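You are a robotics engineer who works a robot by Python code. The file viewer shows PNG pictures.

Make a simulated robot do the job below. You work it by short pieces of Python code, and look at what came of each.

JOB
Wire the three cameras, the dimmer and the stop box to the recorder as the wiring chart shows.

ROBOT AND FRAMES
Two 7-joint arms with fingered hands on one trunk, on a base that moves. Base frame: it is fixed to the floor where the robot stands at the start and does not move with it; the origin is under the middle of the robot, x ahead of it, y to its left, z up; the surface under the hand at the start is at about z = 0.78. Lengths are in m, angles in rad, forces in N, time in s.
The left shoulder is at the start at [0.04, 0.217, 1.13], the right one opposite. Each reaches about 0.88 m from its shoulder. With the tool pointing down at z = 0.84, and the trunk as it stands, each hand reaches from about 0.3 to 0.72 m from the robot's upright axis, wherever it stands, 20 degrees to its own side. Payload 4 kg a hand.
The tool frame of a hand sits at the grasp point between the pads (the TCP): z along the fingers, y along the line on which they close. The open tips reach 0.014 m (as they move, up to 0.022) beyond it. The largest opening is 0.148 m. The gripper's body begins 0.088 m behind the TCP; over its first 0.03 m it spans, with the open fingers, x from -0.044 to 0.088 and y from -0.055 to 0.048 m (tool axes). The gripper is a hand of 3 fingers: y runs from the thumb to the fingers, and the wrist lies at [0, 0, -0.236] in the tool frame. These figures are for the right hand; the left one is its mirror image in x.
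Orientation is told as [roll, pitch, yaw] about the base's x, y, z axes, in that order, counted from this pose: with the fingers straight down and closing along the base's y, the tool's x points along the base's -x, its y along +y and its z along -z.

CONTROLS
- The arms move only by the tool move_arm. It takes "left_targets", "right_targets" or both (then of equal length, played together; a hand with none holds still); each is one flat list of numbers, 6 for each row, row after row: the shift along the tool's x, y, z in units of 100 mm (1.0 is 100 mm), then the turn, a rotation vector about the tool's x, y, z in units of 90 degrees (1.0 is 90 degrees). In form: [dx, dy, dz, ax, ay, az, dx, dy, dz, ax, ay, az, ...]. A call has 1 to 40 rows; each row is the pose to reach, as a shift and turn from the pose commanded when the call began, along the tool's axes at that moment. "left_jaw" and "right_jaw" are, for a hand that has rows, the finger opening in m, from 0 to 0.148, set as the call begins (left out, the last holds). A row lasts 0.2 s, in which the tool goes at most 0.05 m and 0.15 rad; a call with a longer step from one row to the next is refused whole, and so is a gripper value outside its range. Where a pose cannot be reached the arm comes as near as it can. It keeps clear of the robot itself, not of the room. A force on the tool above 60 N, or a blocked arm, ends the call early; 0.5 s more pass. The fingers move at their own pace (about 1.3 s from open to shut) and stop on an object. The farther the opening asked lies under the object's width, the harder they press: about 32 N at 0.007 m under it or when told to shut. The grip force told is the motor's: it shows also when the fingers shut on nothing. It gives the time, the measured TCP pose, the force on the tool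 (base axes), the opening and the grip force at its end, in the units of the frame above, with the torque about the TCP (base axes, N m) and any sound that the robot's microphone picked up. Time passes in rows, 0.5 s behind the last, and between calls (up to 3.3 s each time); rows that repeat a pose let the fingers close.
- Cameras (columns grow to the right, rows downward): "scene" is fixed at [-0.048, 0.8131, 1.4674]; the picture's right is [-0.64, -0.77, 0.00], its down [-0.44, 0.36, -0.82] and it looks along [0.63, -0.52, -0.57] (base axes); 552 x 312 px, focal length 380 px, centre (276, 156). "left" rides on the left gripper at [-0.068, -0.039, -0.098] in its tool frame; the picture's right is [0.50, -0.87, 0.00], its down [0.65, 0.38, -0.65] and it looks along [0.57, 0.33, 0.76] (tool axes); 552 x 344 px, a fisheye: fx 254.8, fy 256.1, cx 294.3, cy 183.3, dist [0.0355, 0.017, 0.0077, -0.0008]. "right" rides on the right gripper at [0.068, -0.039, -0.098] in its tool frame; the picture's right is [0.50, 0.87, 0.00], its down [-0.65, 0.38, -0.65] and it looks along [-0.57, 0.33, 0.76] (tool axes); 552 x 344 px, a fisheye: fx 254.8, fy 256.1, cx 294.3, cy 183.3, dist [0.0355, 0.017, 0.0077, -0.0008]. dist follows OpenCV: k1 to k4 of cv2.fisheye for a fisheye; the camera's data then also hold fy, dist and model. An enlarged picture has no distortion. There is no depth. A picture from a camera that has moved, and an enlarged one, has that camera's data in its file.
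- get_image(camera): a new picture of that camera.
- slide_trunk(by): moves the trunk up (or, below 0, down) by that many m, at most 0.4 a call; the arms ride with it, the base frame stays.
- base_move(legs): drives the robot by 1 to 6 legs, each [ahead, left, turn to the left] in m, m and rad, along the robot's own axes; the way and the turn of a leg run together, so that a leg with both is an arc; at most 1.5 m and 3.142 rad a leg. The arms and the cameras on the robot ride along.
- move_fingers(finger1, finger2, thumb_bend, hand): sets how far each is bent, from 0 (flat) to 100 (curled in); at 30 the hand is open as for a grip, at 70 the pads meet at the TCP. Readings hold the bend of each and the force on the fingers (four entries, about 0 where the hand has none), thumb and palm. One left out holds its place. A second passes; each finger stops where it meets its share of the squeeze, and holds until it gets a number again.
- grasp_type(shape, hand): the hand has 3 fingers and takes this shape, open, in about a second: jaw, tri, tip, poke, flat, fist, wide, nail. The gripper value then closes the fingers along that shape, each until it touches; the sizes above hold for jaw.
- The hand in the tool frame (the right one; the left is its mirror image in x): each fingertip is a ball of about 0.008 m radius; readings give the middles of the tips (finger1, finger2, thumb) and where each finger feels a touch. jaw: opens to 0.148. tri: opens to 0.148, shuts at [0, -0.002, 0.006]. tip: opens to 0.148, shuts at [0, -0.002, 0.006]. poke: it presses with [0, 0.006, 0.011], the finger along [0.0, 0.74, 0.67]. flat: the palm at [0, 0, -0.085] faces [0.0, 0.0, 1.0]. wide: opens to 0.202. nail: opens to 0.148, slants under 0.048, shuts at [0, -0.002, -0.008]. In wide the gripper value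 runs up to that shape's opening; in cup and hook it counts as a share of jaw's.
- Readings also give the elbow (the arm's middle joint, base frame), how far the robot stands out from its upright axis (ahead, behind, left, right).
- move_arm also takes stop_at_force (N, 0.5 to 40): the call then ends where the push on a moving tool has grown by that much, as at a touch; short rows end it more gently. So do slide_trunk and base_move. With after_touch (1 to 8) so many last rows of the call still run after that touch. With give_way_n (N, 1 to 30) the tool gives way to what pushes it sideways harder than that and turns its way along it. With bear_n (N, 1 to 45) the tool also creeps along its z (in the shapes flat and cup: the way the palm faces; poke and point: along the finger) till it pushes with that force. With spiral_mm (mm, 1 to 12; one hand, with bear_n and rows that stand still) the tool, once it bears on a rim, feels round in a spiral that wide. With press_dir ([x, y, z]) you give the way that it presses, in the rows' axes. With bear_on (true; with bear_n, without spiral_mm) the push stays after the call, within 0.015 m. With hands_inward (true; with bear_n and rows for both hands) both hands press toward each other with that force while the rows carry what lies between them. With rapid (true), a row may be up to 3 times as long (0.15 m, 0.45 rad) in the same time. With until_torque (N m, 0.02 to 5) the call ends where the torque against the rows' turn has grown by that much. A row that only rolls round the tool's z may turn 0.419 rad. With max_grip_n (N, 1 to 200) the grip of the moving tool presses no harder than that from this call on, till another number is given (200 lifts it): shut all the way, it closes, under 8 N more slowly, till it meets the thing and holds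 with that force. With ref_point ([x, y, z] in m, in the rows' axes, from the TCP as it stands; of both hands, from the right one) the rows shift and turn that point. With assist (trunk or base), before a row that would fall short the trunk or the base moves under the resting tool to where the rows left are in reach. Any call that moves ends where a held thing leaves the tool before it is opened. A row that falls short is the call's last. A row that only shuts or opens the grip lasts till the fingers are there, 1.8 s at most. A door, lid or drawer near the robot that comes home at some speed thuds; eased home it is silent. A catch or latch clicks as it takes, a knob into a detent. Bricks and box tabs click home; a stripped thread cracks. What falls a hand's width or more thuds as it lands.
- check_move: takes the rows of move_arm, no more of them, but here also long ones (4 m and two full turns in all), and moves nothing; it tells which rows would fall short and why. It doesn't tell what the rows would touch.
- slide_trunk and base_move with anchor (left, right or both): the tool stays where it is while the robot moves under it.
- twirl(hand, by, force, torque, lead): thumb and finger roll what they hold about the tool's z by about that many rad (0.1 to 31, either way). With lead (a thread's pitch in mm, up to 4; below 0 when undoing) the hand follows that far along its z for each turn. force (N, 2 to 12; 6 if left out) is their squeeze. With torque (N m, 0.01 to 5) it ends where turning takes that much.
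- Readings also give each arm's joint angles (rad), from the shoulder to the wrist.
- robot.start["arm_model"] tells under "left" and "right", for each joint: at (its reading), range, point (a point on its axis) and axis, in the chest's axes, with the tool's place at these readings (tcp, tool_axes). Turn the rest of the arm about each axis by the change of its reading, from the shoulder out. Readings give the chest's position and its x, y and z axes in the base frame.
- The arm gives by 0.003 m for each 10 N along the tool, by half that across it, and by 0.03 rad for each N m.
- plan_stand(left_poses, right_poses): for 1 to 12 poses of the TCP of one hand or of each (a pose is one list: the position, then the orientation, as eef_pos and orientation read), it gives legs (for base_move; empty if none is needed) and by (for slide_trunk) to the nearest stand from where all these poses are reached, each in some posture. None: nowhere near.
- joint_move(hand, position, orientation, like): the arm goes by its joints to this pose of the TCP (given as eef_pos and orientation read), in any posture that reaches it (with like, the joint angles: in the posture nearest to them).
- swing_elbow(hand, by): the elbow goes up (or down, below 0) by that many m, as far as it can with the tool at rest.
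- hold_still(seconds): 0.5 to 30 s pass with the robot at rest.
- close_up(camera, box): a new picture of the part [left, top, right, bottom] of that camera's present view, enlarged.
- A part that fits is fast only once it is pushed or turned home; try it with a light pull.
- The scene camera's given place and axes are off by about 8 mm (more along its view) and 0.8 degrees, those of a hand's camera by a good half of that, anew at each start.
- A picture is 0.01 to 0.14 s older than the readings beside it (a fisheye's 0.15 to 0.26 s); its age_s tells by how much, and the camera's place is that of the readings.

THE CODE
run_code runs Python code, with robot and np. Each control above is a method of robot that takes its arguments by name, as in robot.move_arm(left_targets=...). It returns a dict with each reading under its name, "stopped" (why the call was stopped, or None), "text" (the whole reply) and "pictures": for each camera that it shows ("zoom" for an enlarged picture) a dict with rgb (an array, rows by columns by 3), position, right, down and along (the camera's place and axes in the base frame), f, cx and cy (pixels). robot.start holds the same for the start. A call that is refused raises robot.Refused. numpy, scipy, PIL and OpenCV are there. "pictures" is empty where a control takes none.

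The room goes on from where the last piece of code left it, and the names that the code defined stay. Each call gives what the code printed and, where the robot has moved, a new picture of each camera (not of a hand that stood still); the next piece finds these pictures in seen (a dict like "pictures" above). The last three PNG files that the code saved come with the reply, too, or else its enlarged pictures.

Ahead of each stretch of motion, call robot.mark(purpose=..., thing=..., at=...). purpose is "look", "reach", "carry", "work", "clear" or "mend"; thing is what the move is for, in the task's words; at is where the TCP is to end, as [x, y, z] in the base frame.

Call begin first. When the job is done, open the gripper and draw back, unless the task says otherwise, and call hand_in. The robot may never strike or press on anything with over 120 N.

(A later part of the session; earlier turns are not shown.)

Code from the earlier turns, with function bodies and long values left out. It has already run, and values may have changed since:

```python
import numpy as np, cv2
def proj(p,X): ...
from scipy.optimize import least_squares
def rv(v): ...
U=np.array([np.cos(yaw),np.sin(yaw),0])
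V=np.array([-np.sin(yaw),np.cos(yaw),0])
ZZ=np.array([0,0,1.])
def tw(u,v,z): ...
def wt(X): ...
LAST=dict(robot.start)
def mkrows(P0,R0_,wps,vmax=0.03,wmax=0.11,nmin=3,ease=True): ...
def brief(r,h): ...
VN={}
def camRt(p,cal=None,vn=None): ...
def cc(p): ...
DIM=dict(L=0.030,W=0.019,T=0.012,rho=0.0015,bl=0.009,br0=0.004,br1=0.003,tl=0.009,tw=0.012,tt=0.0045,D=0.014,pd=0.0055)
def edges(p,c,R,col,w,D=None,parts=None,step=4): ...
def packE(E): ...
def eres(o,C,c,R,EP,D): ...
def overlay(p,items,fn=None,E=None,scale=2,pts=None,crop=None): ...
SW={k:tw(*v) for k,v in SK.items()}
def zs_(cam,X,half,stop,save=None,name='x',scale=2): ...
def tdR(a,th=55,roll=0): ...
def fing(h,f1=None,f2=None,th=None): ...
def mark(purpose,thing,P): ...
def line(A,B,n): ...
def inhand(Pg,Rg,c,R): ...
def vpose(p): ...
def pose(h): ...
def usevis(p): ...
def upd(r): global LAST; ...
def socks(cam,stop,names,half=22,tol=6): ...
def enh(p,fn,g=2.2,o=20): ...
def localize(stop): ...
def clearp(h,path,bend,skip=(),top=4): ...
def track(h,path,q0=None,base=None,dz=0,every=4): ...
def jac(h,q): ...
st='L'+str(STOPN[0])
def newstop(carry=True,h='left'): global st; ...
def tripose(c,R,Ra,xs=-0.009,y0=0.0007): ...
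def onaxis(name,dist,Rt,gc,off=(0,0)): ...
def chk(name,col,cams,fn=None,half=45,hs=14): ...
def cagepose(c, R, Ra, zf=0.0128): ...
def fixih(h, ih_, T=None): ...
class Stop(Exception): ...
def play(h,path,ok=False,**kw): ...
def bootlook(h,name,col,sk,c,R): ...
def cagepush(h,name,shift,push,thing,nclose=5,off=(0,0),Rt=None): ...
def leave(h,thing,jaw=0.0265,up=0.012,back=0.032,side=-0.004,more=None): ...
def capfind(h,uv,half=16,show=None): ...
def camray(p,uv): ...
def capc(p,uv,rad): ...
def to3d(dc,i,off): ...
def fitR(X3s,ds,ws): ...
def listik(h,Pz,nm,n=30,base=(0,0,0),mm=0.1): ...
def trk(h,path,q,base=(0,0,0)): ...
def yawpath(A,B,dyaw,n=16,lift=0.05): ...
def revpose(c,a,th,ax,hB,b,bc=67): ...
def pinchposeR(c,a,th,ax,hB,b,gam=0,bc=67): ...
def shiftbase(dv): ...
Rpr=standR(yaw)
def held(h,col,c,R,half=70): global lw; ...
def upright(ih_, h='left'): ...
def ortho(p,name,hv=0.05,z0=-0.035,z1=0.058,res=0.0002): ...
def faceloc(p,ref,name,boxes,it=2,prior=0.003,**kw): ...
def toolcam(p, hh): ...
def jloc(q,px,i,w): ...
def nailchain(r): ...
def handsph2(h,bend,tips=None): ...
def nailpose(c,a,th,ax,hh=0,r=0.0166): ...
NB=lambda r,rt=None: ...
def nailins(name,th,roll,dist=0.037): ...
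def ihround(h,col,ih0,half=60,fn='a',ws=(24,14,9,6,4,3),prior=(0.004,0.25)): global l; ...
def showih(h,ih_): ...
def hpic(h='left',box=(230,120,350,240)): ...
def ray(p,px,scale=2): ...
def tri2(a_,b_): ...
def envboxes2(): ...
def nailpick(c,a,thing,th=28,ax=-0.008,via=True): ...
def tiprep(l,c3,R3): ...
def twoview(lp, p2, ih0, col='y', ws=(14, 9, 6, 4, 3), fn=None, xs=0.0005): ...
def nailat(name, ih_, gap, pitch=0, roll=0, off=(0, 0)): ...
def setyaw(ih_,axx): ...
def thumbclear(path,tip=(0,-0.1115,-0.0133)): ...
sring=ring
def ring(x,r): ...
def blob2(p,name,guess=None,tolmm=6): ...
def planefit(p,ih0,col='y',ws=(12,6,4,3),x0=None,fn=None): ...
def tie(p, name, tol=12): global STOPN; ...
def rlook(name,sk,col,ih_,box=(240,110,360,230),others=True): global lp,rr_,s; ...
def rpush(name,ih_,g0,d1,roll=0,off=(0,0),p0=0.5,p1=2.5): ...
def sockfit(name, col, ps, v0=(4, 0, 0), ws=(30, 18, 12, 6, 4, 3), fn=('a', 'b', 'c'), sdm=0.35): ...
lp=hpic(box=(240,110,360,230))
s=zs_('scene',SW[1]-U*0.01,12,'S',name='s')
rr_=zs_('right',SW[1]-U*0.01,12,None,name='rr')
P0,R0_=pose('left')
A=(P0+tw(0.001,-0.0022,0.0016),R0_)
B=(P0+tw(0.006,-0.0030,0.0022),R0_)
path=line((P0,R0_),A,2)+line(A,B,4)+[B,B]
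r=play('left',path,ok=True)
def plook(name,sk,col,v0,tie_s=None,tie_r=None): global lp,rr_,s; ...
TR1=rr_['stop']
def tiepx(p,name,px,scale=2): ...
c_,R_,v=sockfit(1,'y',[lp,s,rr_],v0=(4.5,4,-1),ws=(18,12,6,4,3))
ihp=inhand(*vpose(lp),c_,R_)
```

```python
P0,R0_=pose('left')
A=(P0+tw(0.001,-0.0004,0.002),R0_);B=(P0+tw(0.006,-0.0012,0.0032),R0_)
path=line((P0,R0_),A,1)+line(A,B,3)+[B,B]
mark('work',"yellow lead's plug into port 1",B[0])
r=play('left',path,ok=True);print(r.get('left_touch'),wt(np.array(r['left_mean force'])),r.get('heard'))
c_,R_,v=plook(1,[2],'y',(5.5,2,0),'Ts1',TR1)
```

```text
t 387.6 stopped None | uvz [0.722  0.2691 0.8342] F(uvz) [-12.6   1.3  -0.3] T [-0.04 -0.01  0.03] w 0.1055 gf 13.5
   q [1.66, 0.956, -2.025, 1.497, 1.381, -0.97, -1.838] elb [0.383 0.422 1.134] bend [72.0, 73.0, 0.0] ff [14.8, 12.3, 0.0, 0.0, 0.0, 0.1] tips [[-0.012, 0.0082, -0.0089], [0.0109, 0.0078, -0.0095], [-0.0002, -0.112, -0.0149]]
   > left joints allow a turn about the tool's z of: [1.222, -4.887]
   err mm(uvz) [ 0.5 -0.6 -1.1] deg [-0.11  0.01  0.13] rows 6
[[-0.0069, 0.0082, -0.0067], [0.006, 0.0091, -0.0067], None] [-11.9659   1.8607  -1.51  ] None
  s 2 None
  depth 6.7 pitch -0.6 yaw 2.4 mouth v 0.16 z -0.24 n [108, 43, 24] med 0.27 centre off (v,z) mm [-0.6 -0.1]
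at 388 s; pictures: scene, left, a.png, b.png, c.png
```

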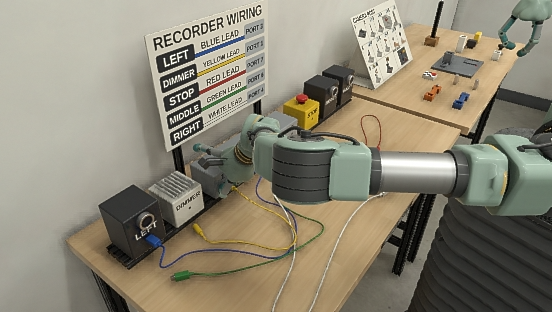

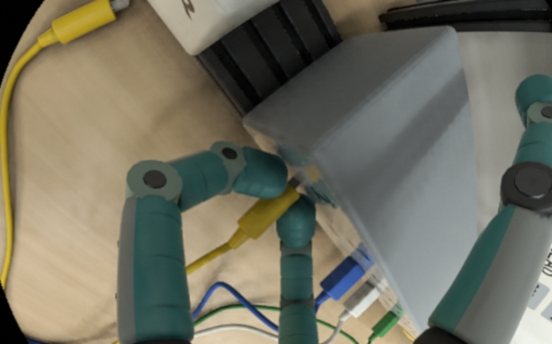

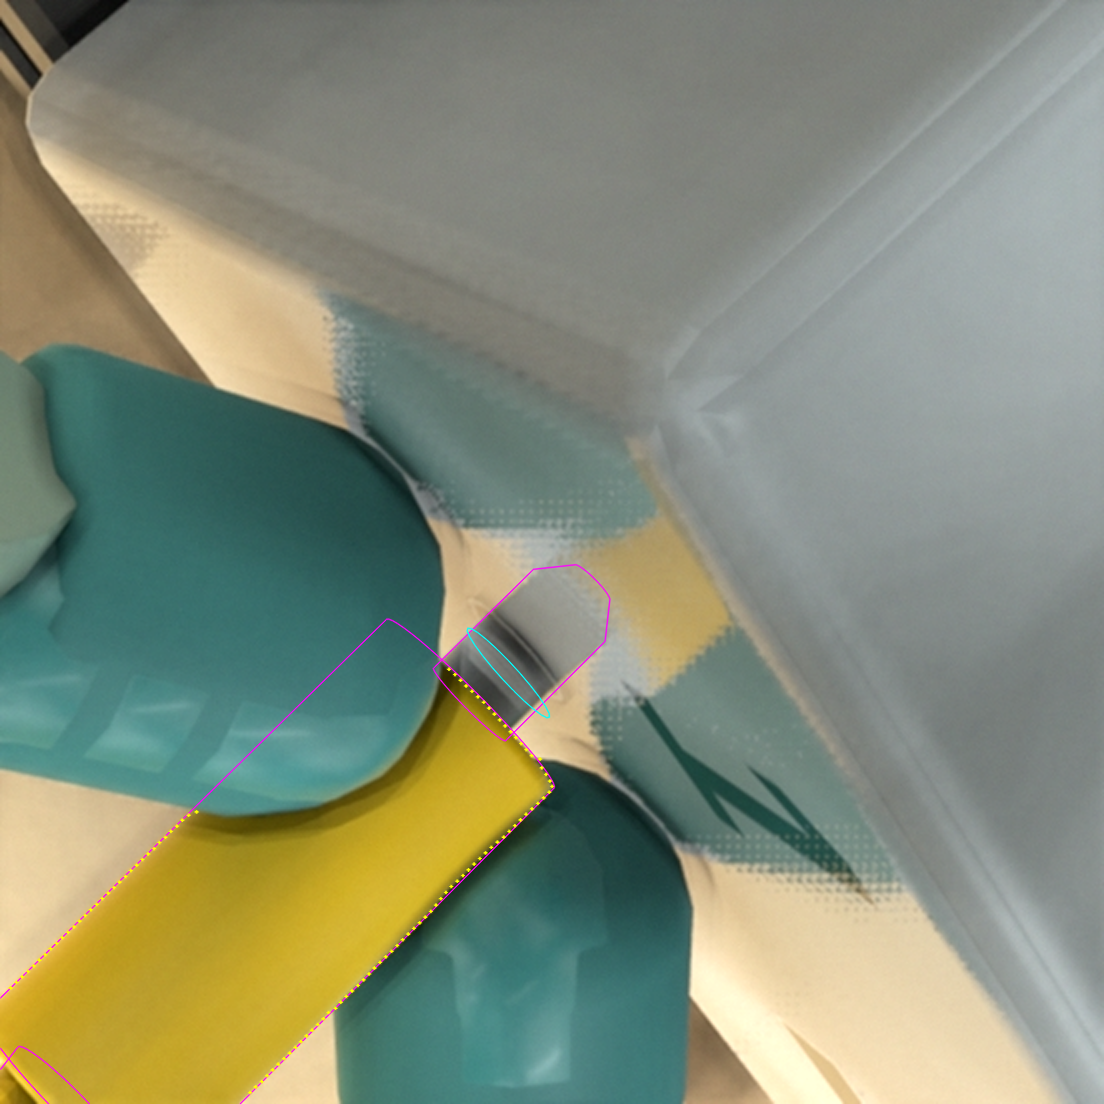

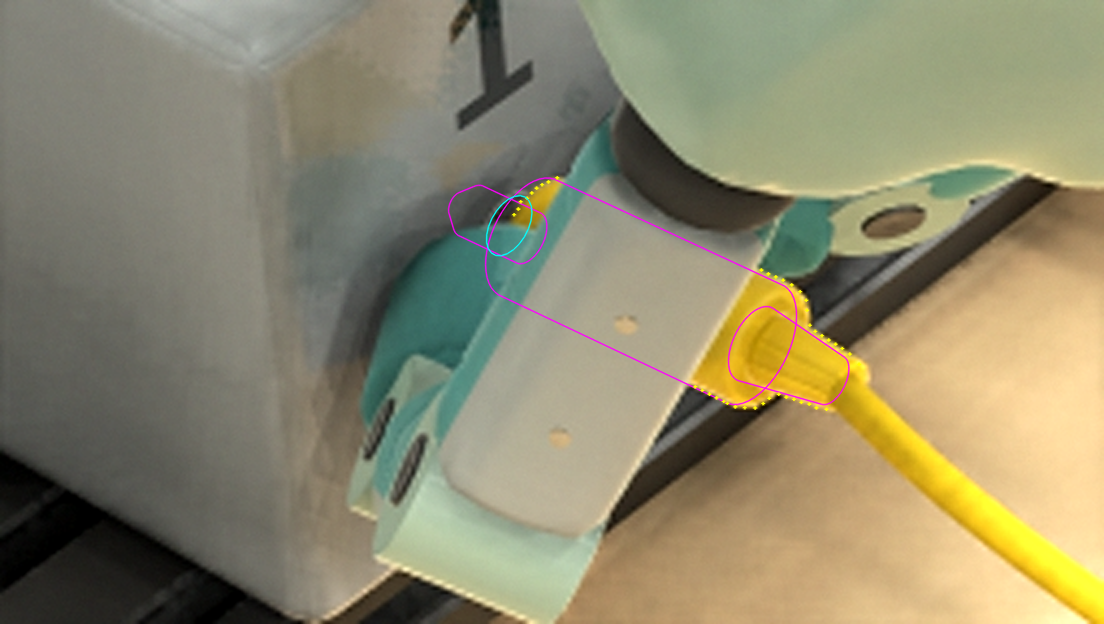

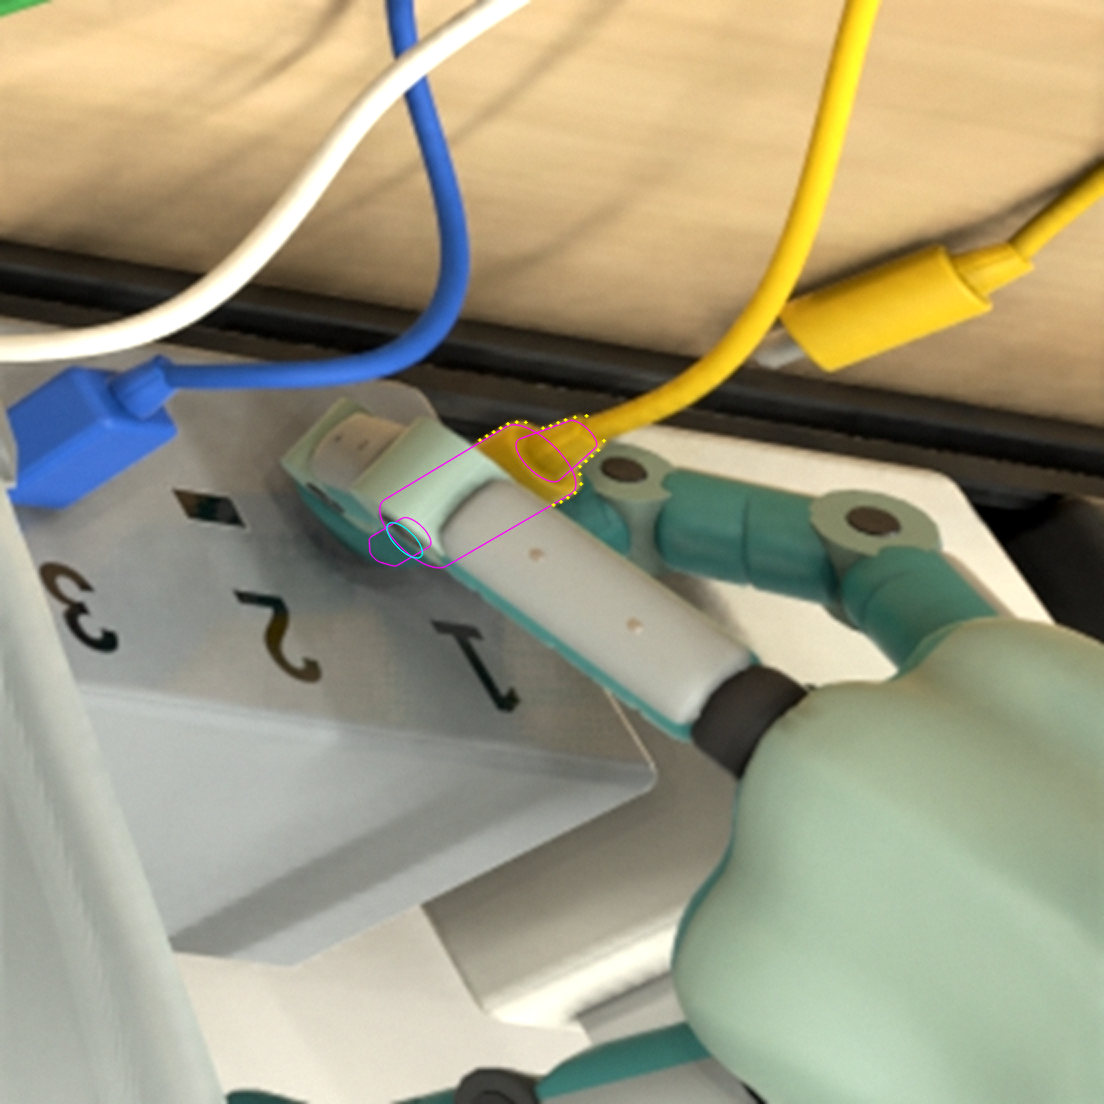

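```python
tiepx(lp,1,(522,651));c_,R_,v=sockfit(1,'y',[lp,s,rr_],v0=(5.2,0,1),ws=(18,12,6,4,3),fn=None)
P0,R0_=pose('left');Pv0=vpose(lp)
A=(P0+tw(-0.008,0.0022,-0.0018),R0_)
mark('work',"yellow lead's plug into port 1",A[0])
r=play('left',line((P0,R0_),A,3),ok=True);print(r.get('left_touch'))
r=fing('left',46,46)
newstop(True,'left');lp=hpic(box=(230,110,360,240));s=zs_('scene',SW[1]-U*0.01,12,'S',name='s');s['stop']='Ts1'
c_,R_,v=sockfit(1,'y',[s],v0=(5.2,0,1),ws=(18,12,6,4,3),fn=('b',));overlay(enh(lp,None,1.5,5),[(c_,R_,'y')],'a',pts=[sring(1)])
```

```text
tied [ 0.77 -1.16]
  depth 5.4 pitch -0.4 yaw 1.8 mouth v -0.35 z -0.06 n [108, 48, 25] med 0.36 centre off (v,z) mm [-0.9  0.1]
t 388.6 stopped None | uvz [0.7193 0.2698 0.8328] F(uvz) [-2.7  0.2 -2.3] T [0.01 0.01 0.02] w 0.1034 gf 11.3
   q [1.66, 0.972, -2.023, 1.522, 1.36, -0.972, -1.819] elb [0.38  0.427 1.132] bend [73.0, 73.0, 0.0] ff [11.0, 10.8, 0.1, 0.0, 0.0, 0.1] tips [[-0.0119, 0.006, -0.0095], [0.0116, 0.0058, -0.0101], [-0.0002, -0.112, -0.0149]]
   > left joints allow a turn about the tool's z of: [1.222, -4.887]
   err mm(uvz) [ 5.3 -1.5  0.4] deg [0.29 0.03 0.05] rows 3
[[-0.0064, 0.0059, -0.0076], [0.0063, 0.0076, -0.007], None]
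t 390.0 stopped None | uvz [0.7194 0.2705 0.8334] F(uvz) [ 0.2 -0.3  0.5] T [ 0.01 -0.02 -0.02] w 0.1247 gf 0.1
   q [1.66, 0.972, -2.023, 1.522, 1.361, -0.972, -1.82] elb [0.38  0.427 1.132] bend [52.0, 52.0, 0.0] ff [0.0, 0.1, 0.0, 0.0, 0.0, 0.0] tips [[-0.037, 0.0217, 0.0016], [0.0372, 0.022, 0.0014], [-0.0002, -0.112, -0.0149]]
  depth 5.9 pitch 1.7 yaw 4.3 mouth v -0.09 z 0.07 n [58] med 0.35 centre off (v,z) mm [-1.4 -0.5]
at 390 s; pictures: scene, left, b.png, a.png
```

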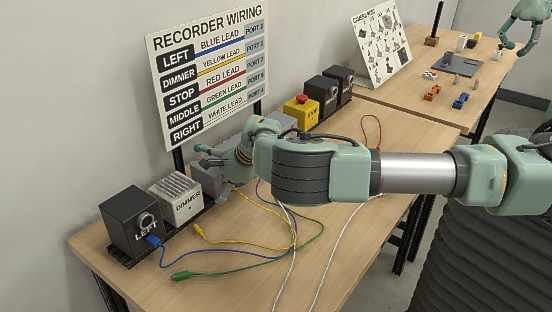

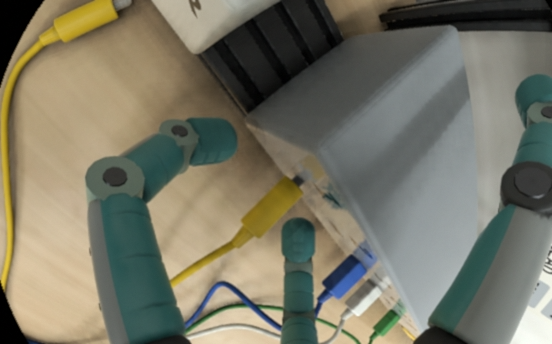

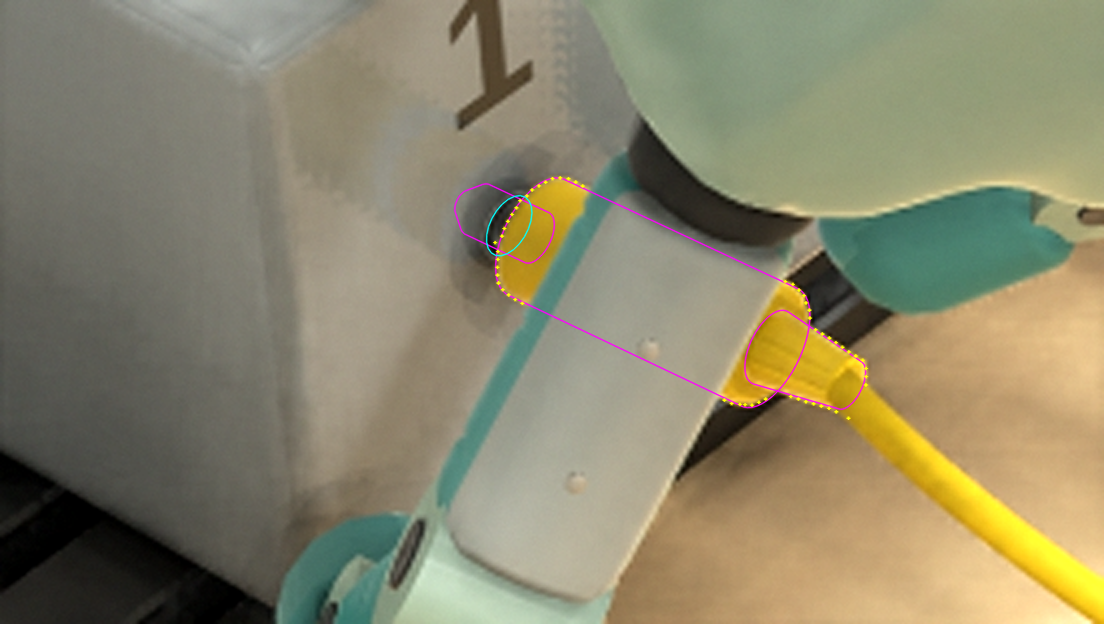

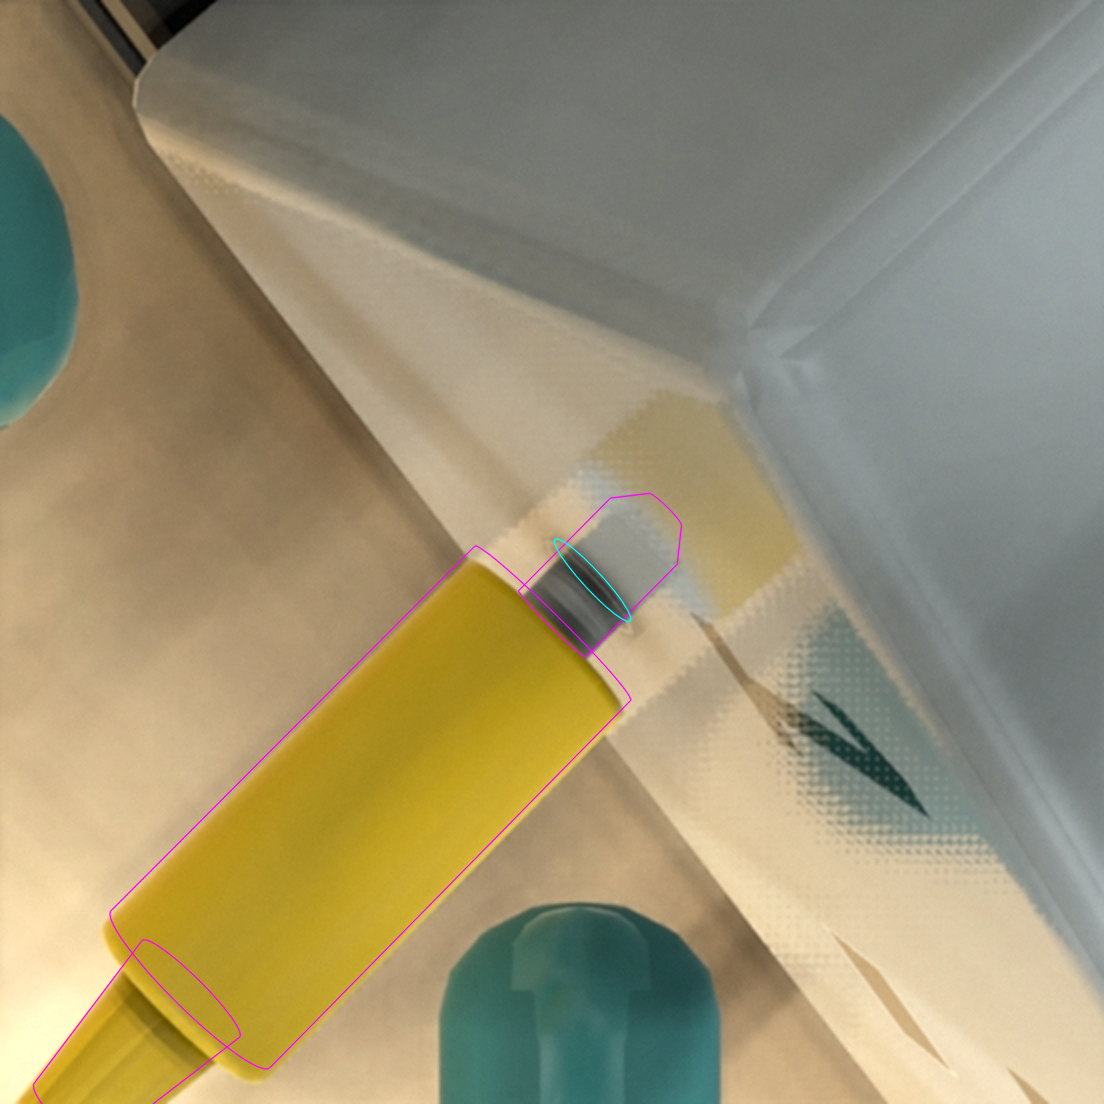

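```python
rr_=zs_('right',SW[1]-U*0.01,12,None,name='rr');rr_['stop']=TR1
cS,RS,v=sockfit(1,'y',[lp,s,rr_],v0=(5.3,0,2),ws=(12,6,4,3),fn=None);usevis(lp)
Ra=tdR(U,83);Pc=cagepose(cS,RS,Ra,zf=0.0135);P0,R0_=pose('left')
path=mkrows(P0,R0_,[(0.45*P0+0.55*Pc[0]-U*0.003+ZZ*0.002,tdR(U,56)),Pc],vmax=0.012,wmax=0.12);print(len(path),wt(Pc[0]))
clearp('left',path,[48,48,30],skip=('y2',));clearp('left',path[-1:],[63,63,63],skip=('y2',));thumbclear(path);track('left',path,every=3)
mark('reach',"boot of the yellow plug in port 1",Pc[0])
r=play('left',path,max_grip_n=22)
r=fing('left',63,63,63)
```

```text
depth 5.2 pitch -0.7 yaw 1.8 mouth v -0.51 z 0.43 n [196, 56, 32] med 0.56 centre off (v,z) mm [-1.1  0.7]
  visual-read tcp mm [ 0.1 -1.5 -1.2] [ 0.01  0.13 -0.02]
9 [0.6732 0.2692 0.8358]
   plugs mm: [('in3', 20.7, 'f2dip', 0), ('in4', 61.4, 'f2pip', 0), ('y1', 67.4, 'f1dist', 0), ('in6', 147.0, 'f2pip', 0)]
   clearance mm: [('rec', np.float64(-8.0), 'thball', 0), ('rail', np.float64(20.3), 'f2tip', 0), ('table', np.float64(21.0), 'f1pip', 8)]
   plugs mm: [('in3', 46.8, 'f2dip', 0), ('y1', 84.1, 'f1pip', 0), ('in4', 86.1, 'f2pip', 0), ('g2', 155.9, 'cam', 0)]
   clearance mm: [('table', np.float64(25.4), 'body', 0), ('rec', np.float64(28.7), 'thtip', 0), ('rail', np.float64(43.4), 'f1tip', 0)]
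   thumb (19.4, 'rec')
    2 [ 1.52  1.07 -1.94  1.74  0.84 -0.98 -1.43] elb [0.35 0.45 1.11] m 0.62 dq 0.25
    5 [ 1.21  1.13 -1.83  1.89  0.09 -1.19 -0.88] elb [0.33 0.47 1.06] m 0.62 dq 0.22
    8 [ 1.04  1.09 -1.8   1.84 -0.22 -1.37 -0.61] elb [0.32 0.46 1.03] m 0.68 dq 0.04
t 392.4 stopped None | uvz [0.6734 0.2685 0.8381] F(uvz) [ 1.8 -0.4  1.5] T [-0.09  0.02  0.08] w 0.1318 gf 0.1
   q [1.077, 1.101, -1.822, 1.862, -0.204, -1.389, -0.604] elb [0.323 0.468 1.026] bend [46.0, 46.0, 0.0] ff [0.1, 0.0, 0.0, 0.1, 0.0, 0.0] tips [[-0.0453, 0.0257, 0.0059], [0.0459, 0.0251, 0.0058], [-0.0002, -0.112, -0.0149]]
   > left joints allow a turn about the tool's z of: [2.793, -6.283]
   err mm(uvz) [ 0.4 -2.2  1.1] deg [ 0.2  -0.12  0.12] rows 9
t 393.8 stopped None | uvz [0.6727 0.269  0.8365] F(uvz) [ 0.7 -0.2  0.3] T [-0.01 -0.01  0.01] w 0.0317 gf 0.0
   q [1.077, 1.101, -1.826, 1.861, -0.209, -1.386, -0.606] elb [0.323 0.468 1.026] bend [63.0, 63.0, 62.0] ff [0.0, 0.0, 0.0, 0.0, 0.1, 0.0] tips [[-0.0191, 0.0095, 0.0061], [0.019, 0.0108, 0.0059], [0.0001, -0.0314, 0.0109]]
at 394 s; pictures: scene, left, 1553_zoom.png
```

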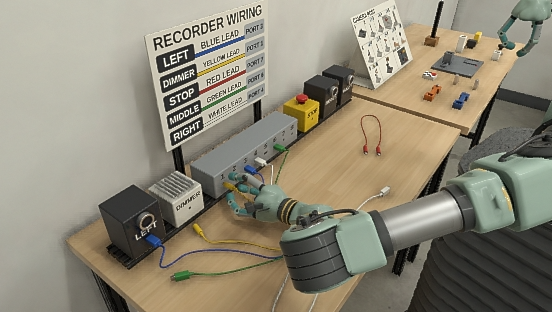

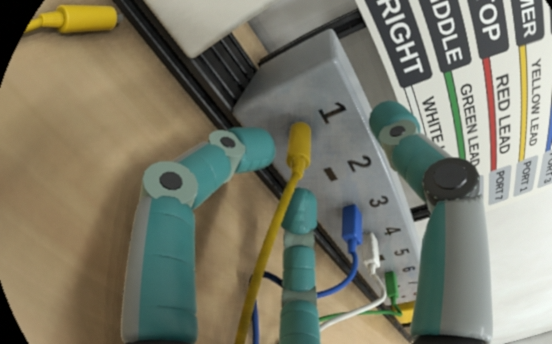

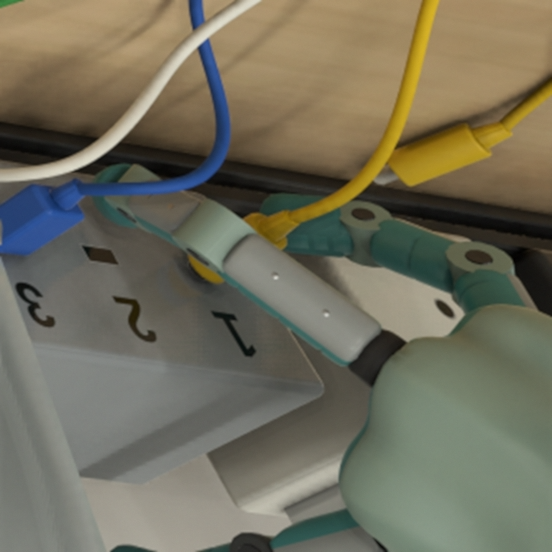

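```python
r=upd(robot.hold_still(seconds=0.5));brief(r,'left')
def cagelook(name,sk,col,v0,tie_s=None,tie_r=None):
    global lp,s,rr_
    newstop(False,'left');socks('left',st,sk,tol=6);localize(st)
    lp=zs_('left',SW[name]-U*0.025,55,st,name='l');s=zs_('scene',SW[name]-U*0.02,14,'S',name='s');ps=[lp,s]
    if tie_s: s['stop']=tie_s
    if tie_r:
        rr_=zs_('right',SW[name]-U*0.02,14,None,name='rr');rr_['stop']=tie_r;ps.append(rr_)
    c_,R_,v=sockfit(name,col,ps,v0=v0,ws=(24,14,9,6,4,3));Pv=vpose(lp)
    print('rear face in tool',(Pv[1].T@(c_-R_[:,0]*0.0147-Pv[0])*1000).round(1),'boot 6 mm behind',(Pv[1].T@(c_-R_[:,0]*0.0207-Pv[0])*1000).round(1));return c_,R_,v
cS,RS,v=cagelook(1,[2],'y',(5.2,0,2),'Ts1',TR1)
```

```text
t 394.3 stopped None | uvz [0.6727 0.269  0.8366] F(uvz) [ 0.3  0.4 -0.5] T [-0.   -0.02  0.01] w 0.0218 gf 0.1
   q [1.077, 1.101, -1.824, 1.861, -0.209, -1.386, -0.606] elb [0.323 0.468 1.026] bend [63.0, 63.0, 63.0] ff [0.0, 0.0, 0.1, 0.0, 0.1, 0.0] tips [[-0.0191, 0.0095, 0.0061], [0.0179, 0.0095, 0.0056], [-0.0005, -0.021, 0.006]]
  s 2 [8.9 5.9]
  loc L118 [-0.5 -0.4  0.1] [ 0.05 -0.08 -0.01] res 0.1
  depth 5.2 pitch -1.0 yaw 2.8 mouth v 0.04 z 0.31 n [157, 94, 66] med 0.50 centre off (v,z) mm [-0.9  0.6]
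rear face in tool [-0.4  0.2 14.2] boot 6 mm behind [-0.2  0.8  8.2]
at 394 s; pictures: scene, left, a.png, b.png, c.png
```

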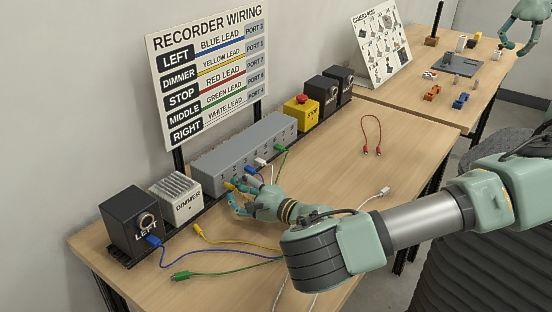

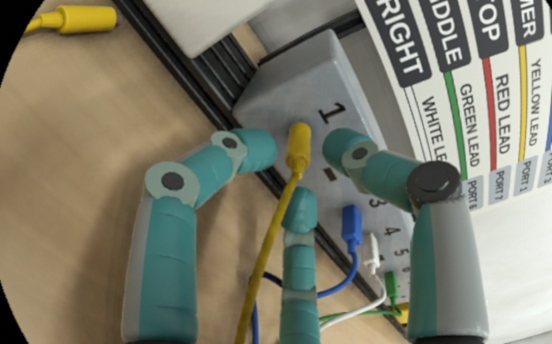

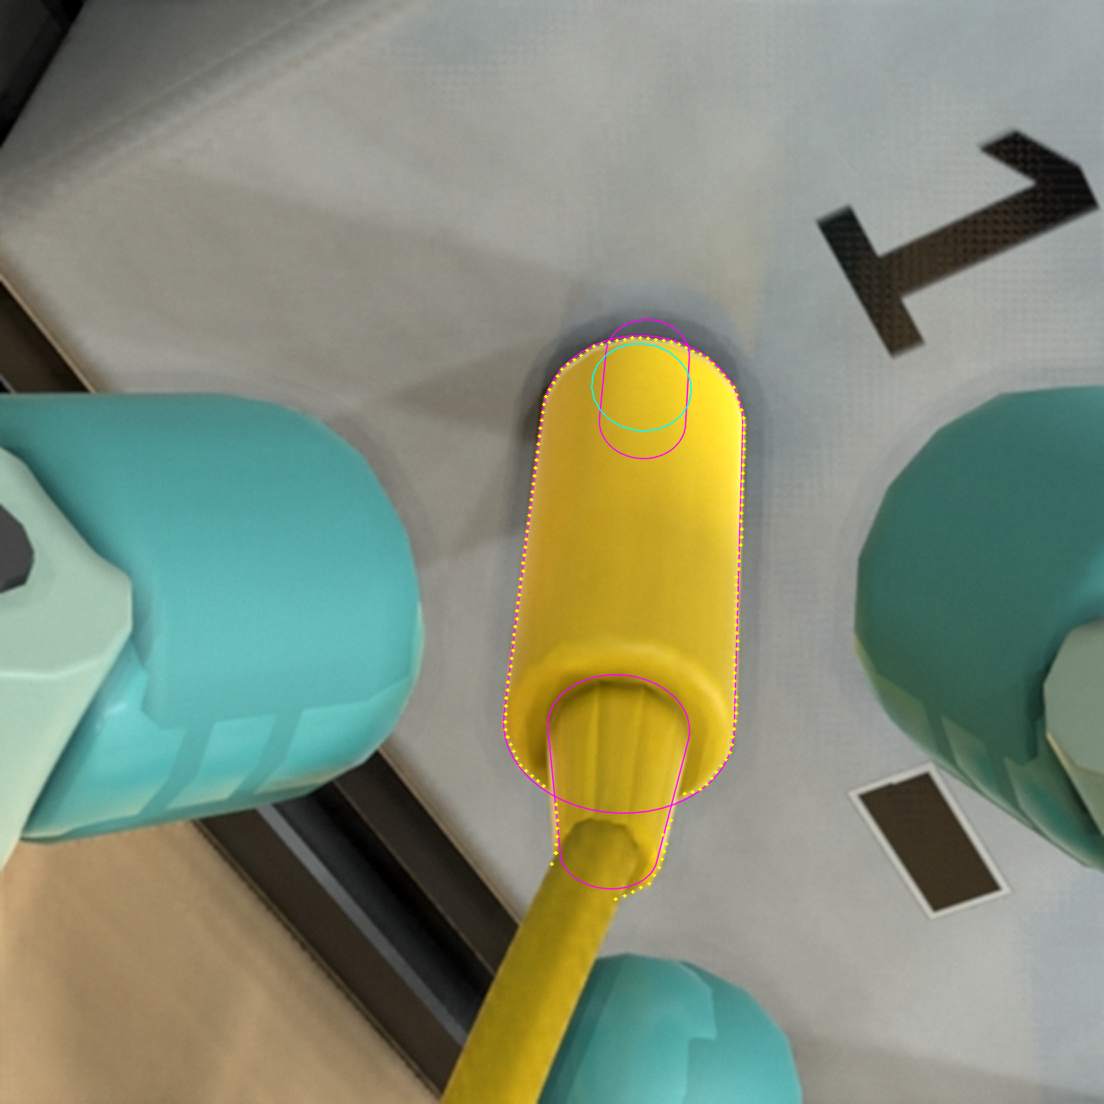

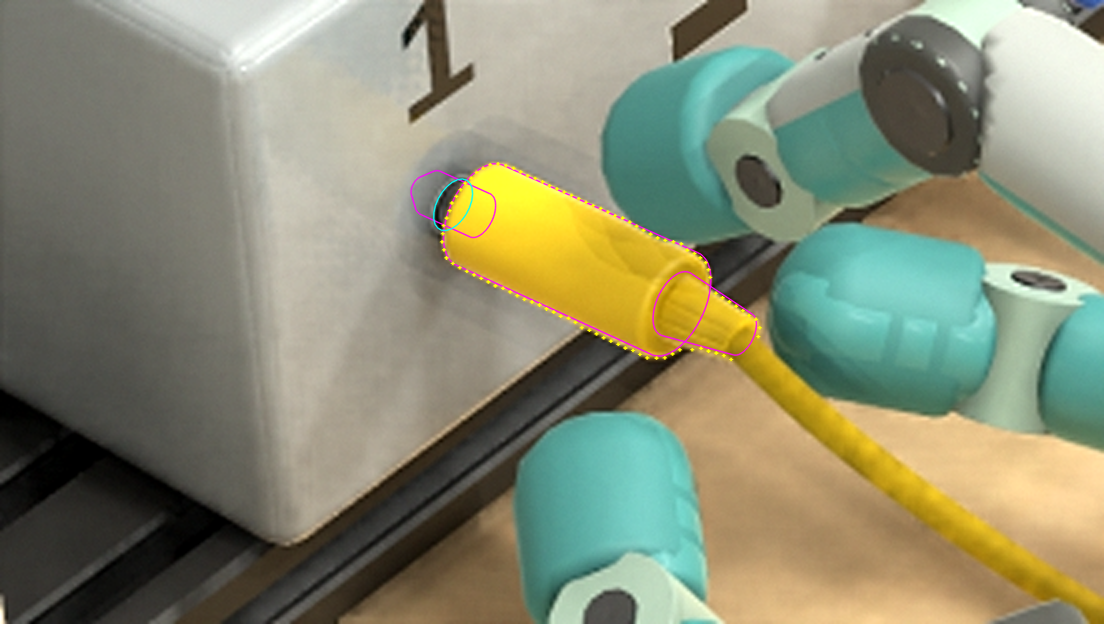

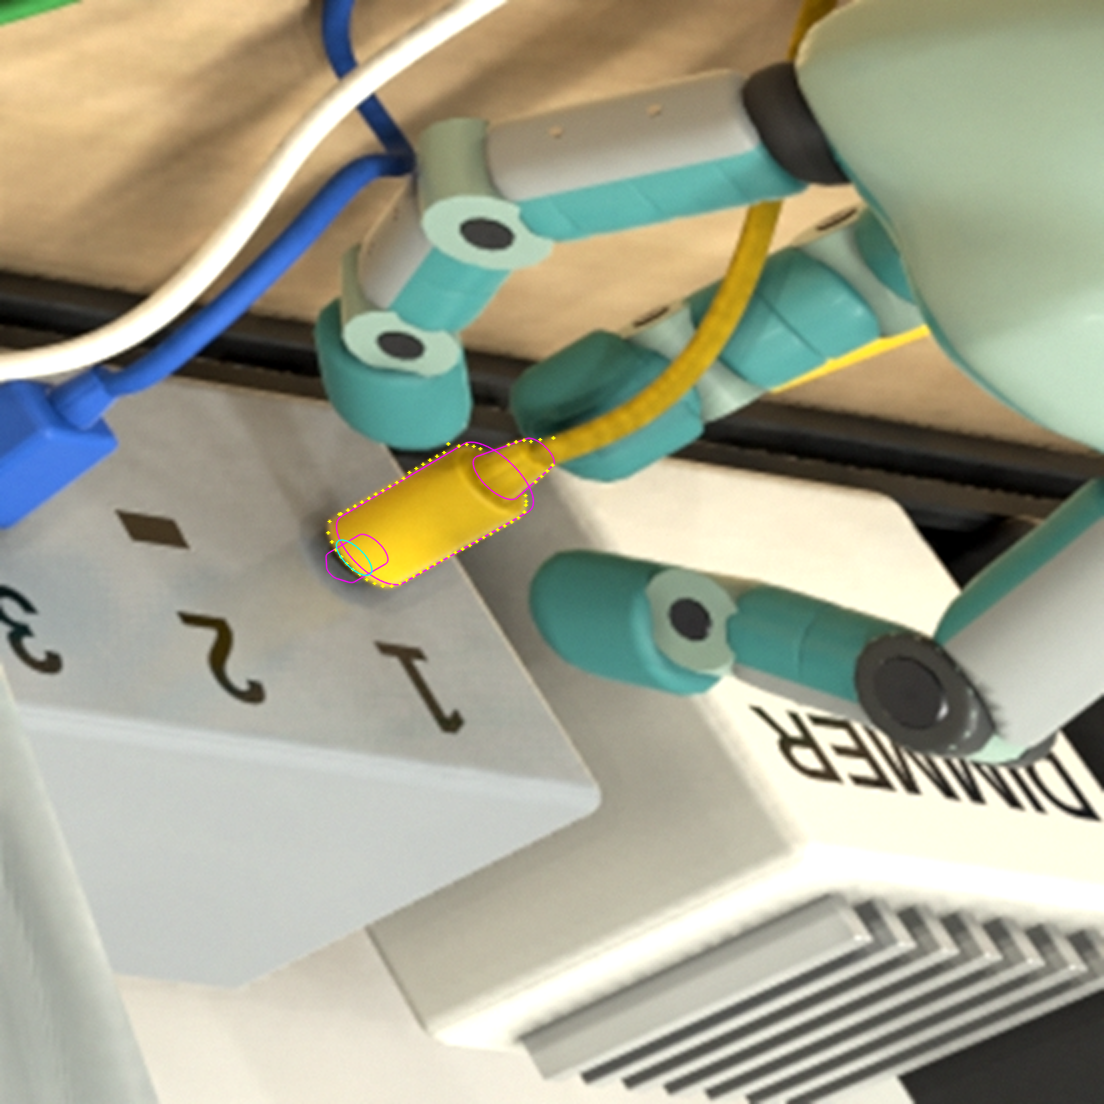

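```python
from PIL import Image
for k in ['scene','left','right']:
    r=robot.get_image(camera=k); Image.fromarray(r['pictures'][k]['rgb']).resize((1104,r['pictures'][k]['rgb'].shape[0]*2),Image.LANCZOS).save('n_'+k+'.png')
print(r['text'][:3000])
print(LAST['clock'])
```

```text
taken
394.3
at 394 s; pictures: n_scene.png, n_left.png, n_right.png
```

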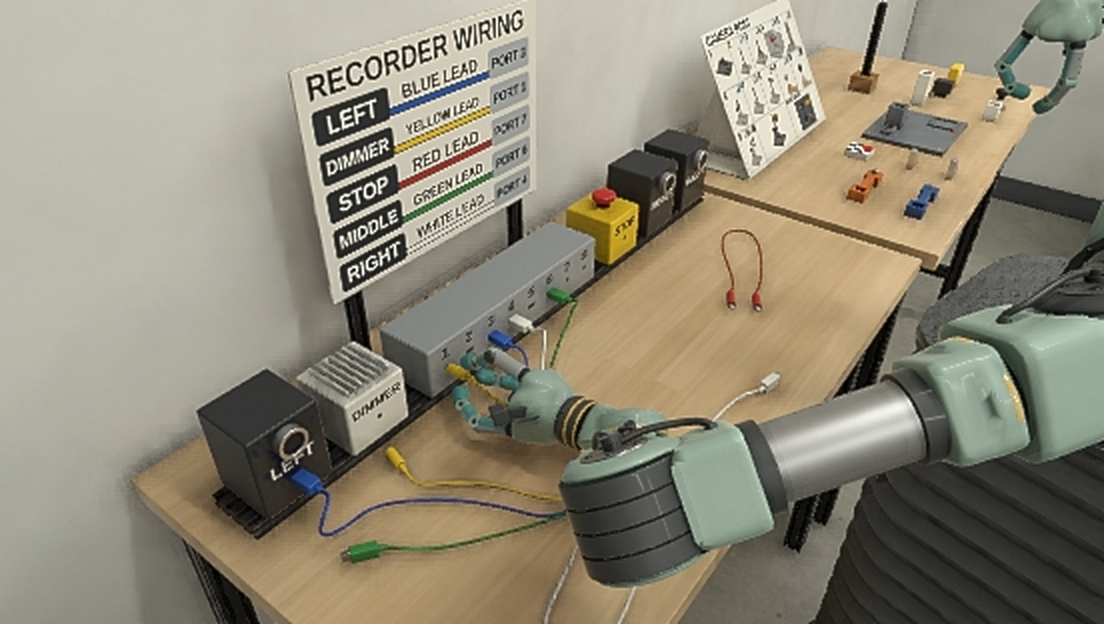

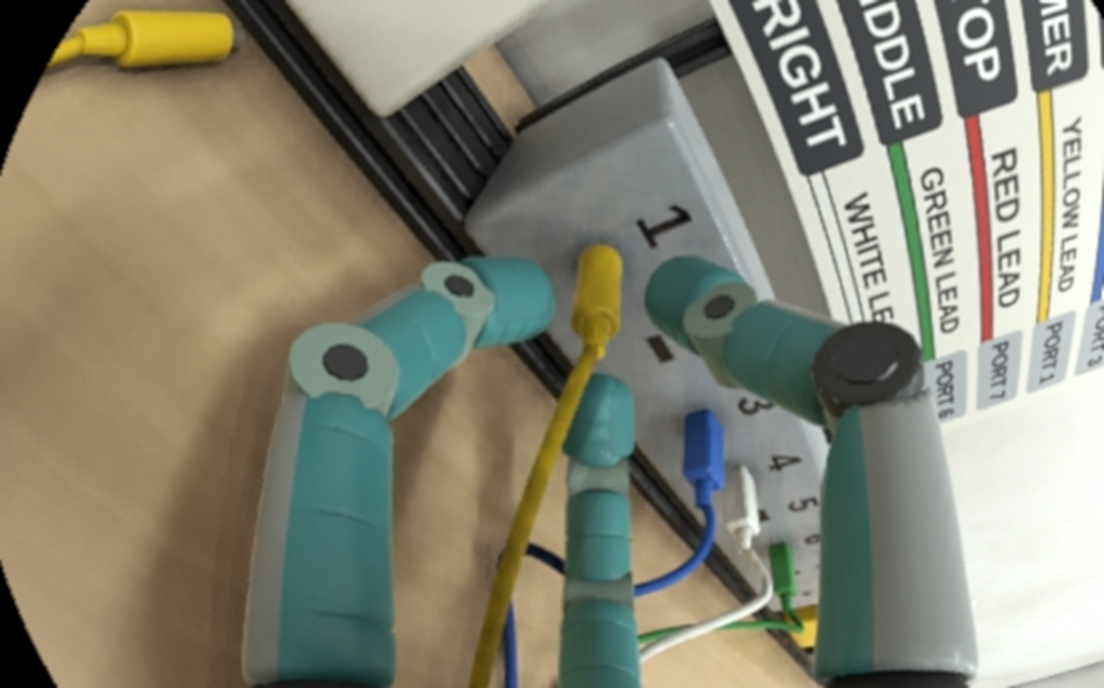

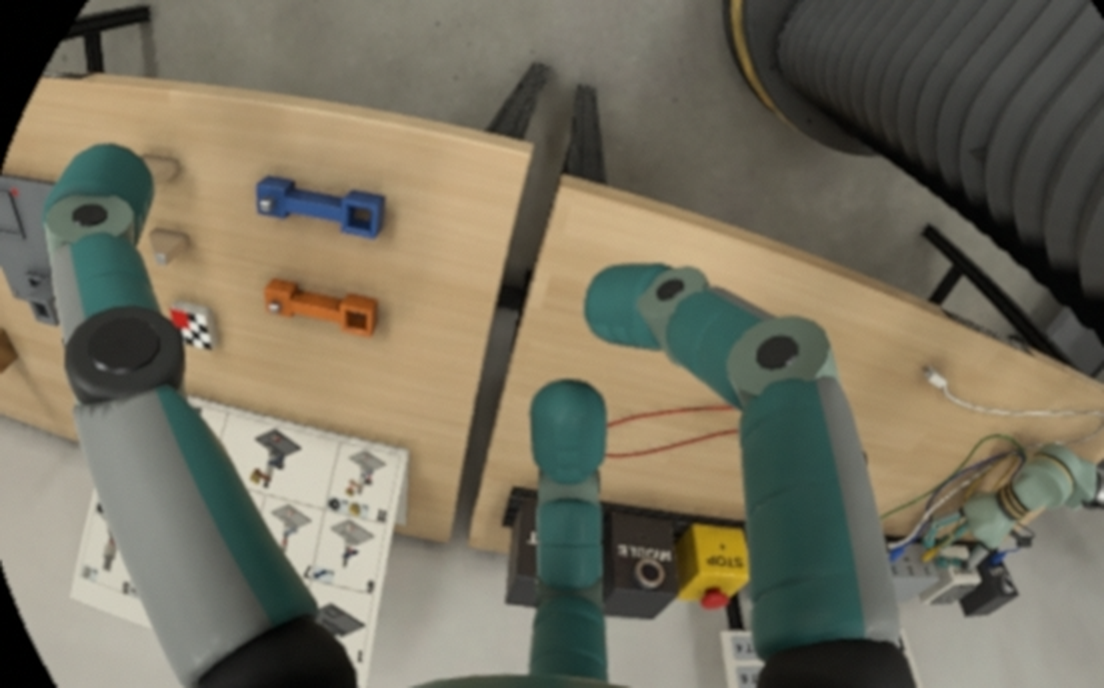

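```python
usevis(lp)
P0,R0_=pose('left');print(wt(P0),wt(R0_[:,2]))
mark('work','yellow plug in port 1',P0+U*0.012)
r=fing('left',73,73,73);print(LAST['left_touch'])
z=robot.close_up(camera='left',box=[240,100,360,220])
```

```text
visual-read tcp mm [-0.1 -0.1  0.4] [-0.01 -0.1   0.09]
[0.6727 0.2689 0.837 ] [ 0.9932  0.0032 -0.1167]
t 395.6 stopped None | uvz [0.6725 0.2688 0.8368] F(uvz) [-1.1 -0.3  0.3] T [ 0.02 -0.03 -0.01] w 0.0001 gf 11.2
   q [1.077, 1.101, -1.824, 1.861, -0.209, -1.386, -0.606] elb [0.323 0.468 1.026] bend [69.0, 69.0, 70.0] ff [6.1, 8.8, 0.0, 0.1, 7.8, 0.1] tips [[-0.0079, 0.0066, 0.0044], [0.0085, 0.005, 0.0059], [-0.0002, -0.0048, 0.0051]]
[[-0.0024, 0.0045, 0.0063], [0.0031, 0.0035, 0.0057], [0.0004, 0.0001, 0.0057]]
at 396 s; pictures: scene, left, 1570_zoom.png
```

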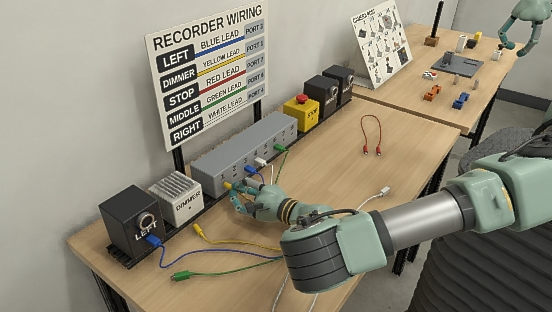

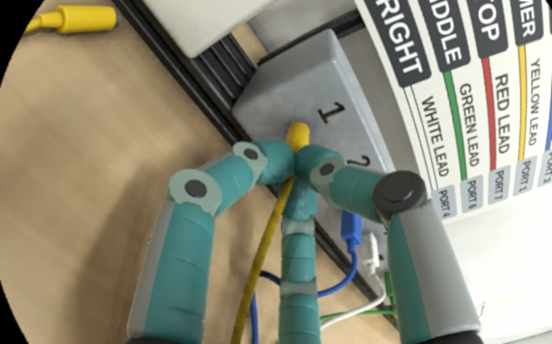

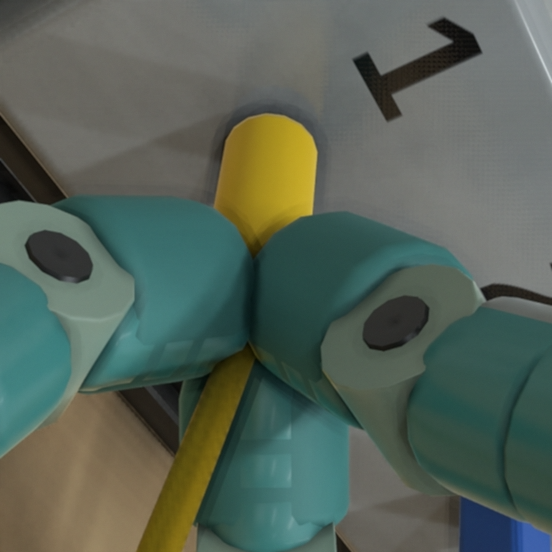

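```python
P0,R0_=pose('left');A=(P0,R0_);gc=np.array([0.0001,0.0020,0.0125])
d0=(SW[1]-(P0+R0_@gc))@U;print(d0, wt(P0+R0_@gc-SW[1]))
B=onaxis(1,d0-0.002,R0_,gc,(-0.0005,0));C=onaxis(1,d0-0.0155,R0_,gc,(-0.0025,0.0003))
print(wt(B[0]-P0),wt(C[0]-P0))
mark('work','yellow plug in port 1',B[0]+U*0.005)
r=play('left',line(A,B,2)+line(B,C,6)+[C]);print(LAST['left_touch'],LAST.get('left_mean force'))
z=robot.close_up(camera='left',box=[240,100,360,220])
```

```text
0.035404363103852865 [-0.0354 -0.0021 -0.0007]
[0.002  0.0016 0.0007] [ 0.0155 -0.0004  0.001 ]
t 397.9 stopped None | uvz [0.679  0.2709 0.8372] F(uvz) [-18.2   1.7   1.7] T [0.04 0.06 0.02] w 0.0001 gf 16.3
   q [1.089, 1.091, -1.822, 1.829, -0.204, -1.347, -0.62] elb [0.326 0.463 1.029] bend [70.0, 69.0, 70.0] ff [13.8, 10.2, 0.0, 0.0, 9.1, 0.1] tips [[-0.0089, 0.0038, 0.0052], [0.0087, 0.0025, 0.0048], [0.0003, -0.006, 0.006]]
   > left joints allow a turn about the tool's z of: [2.793, -6.283]
   > heard: snap
   err mm(uvz) [-9.   2.4 -0.6] deg [-0.63 -0.22 -0.08] rows 9
[[-0.0048, 0.0046, 0.0094], [0.0049, 0.0032, 0.0092], [-0.0004, -0.002, 0.01]] [-0.32, -0.4, 0.11]
at 398 s; pictures: scene, left, 1573_zoom.png
```

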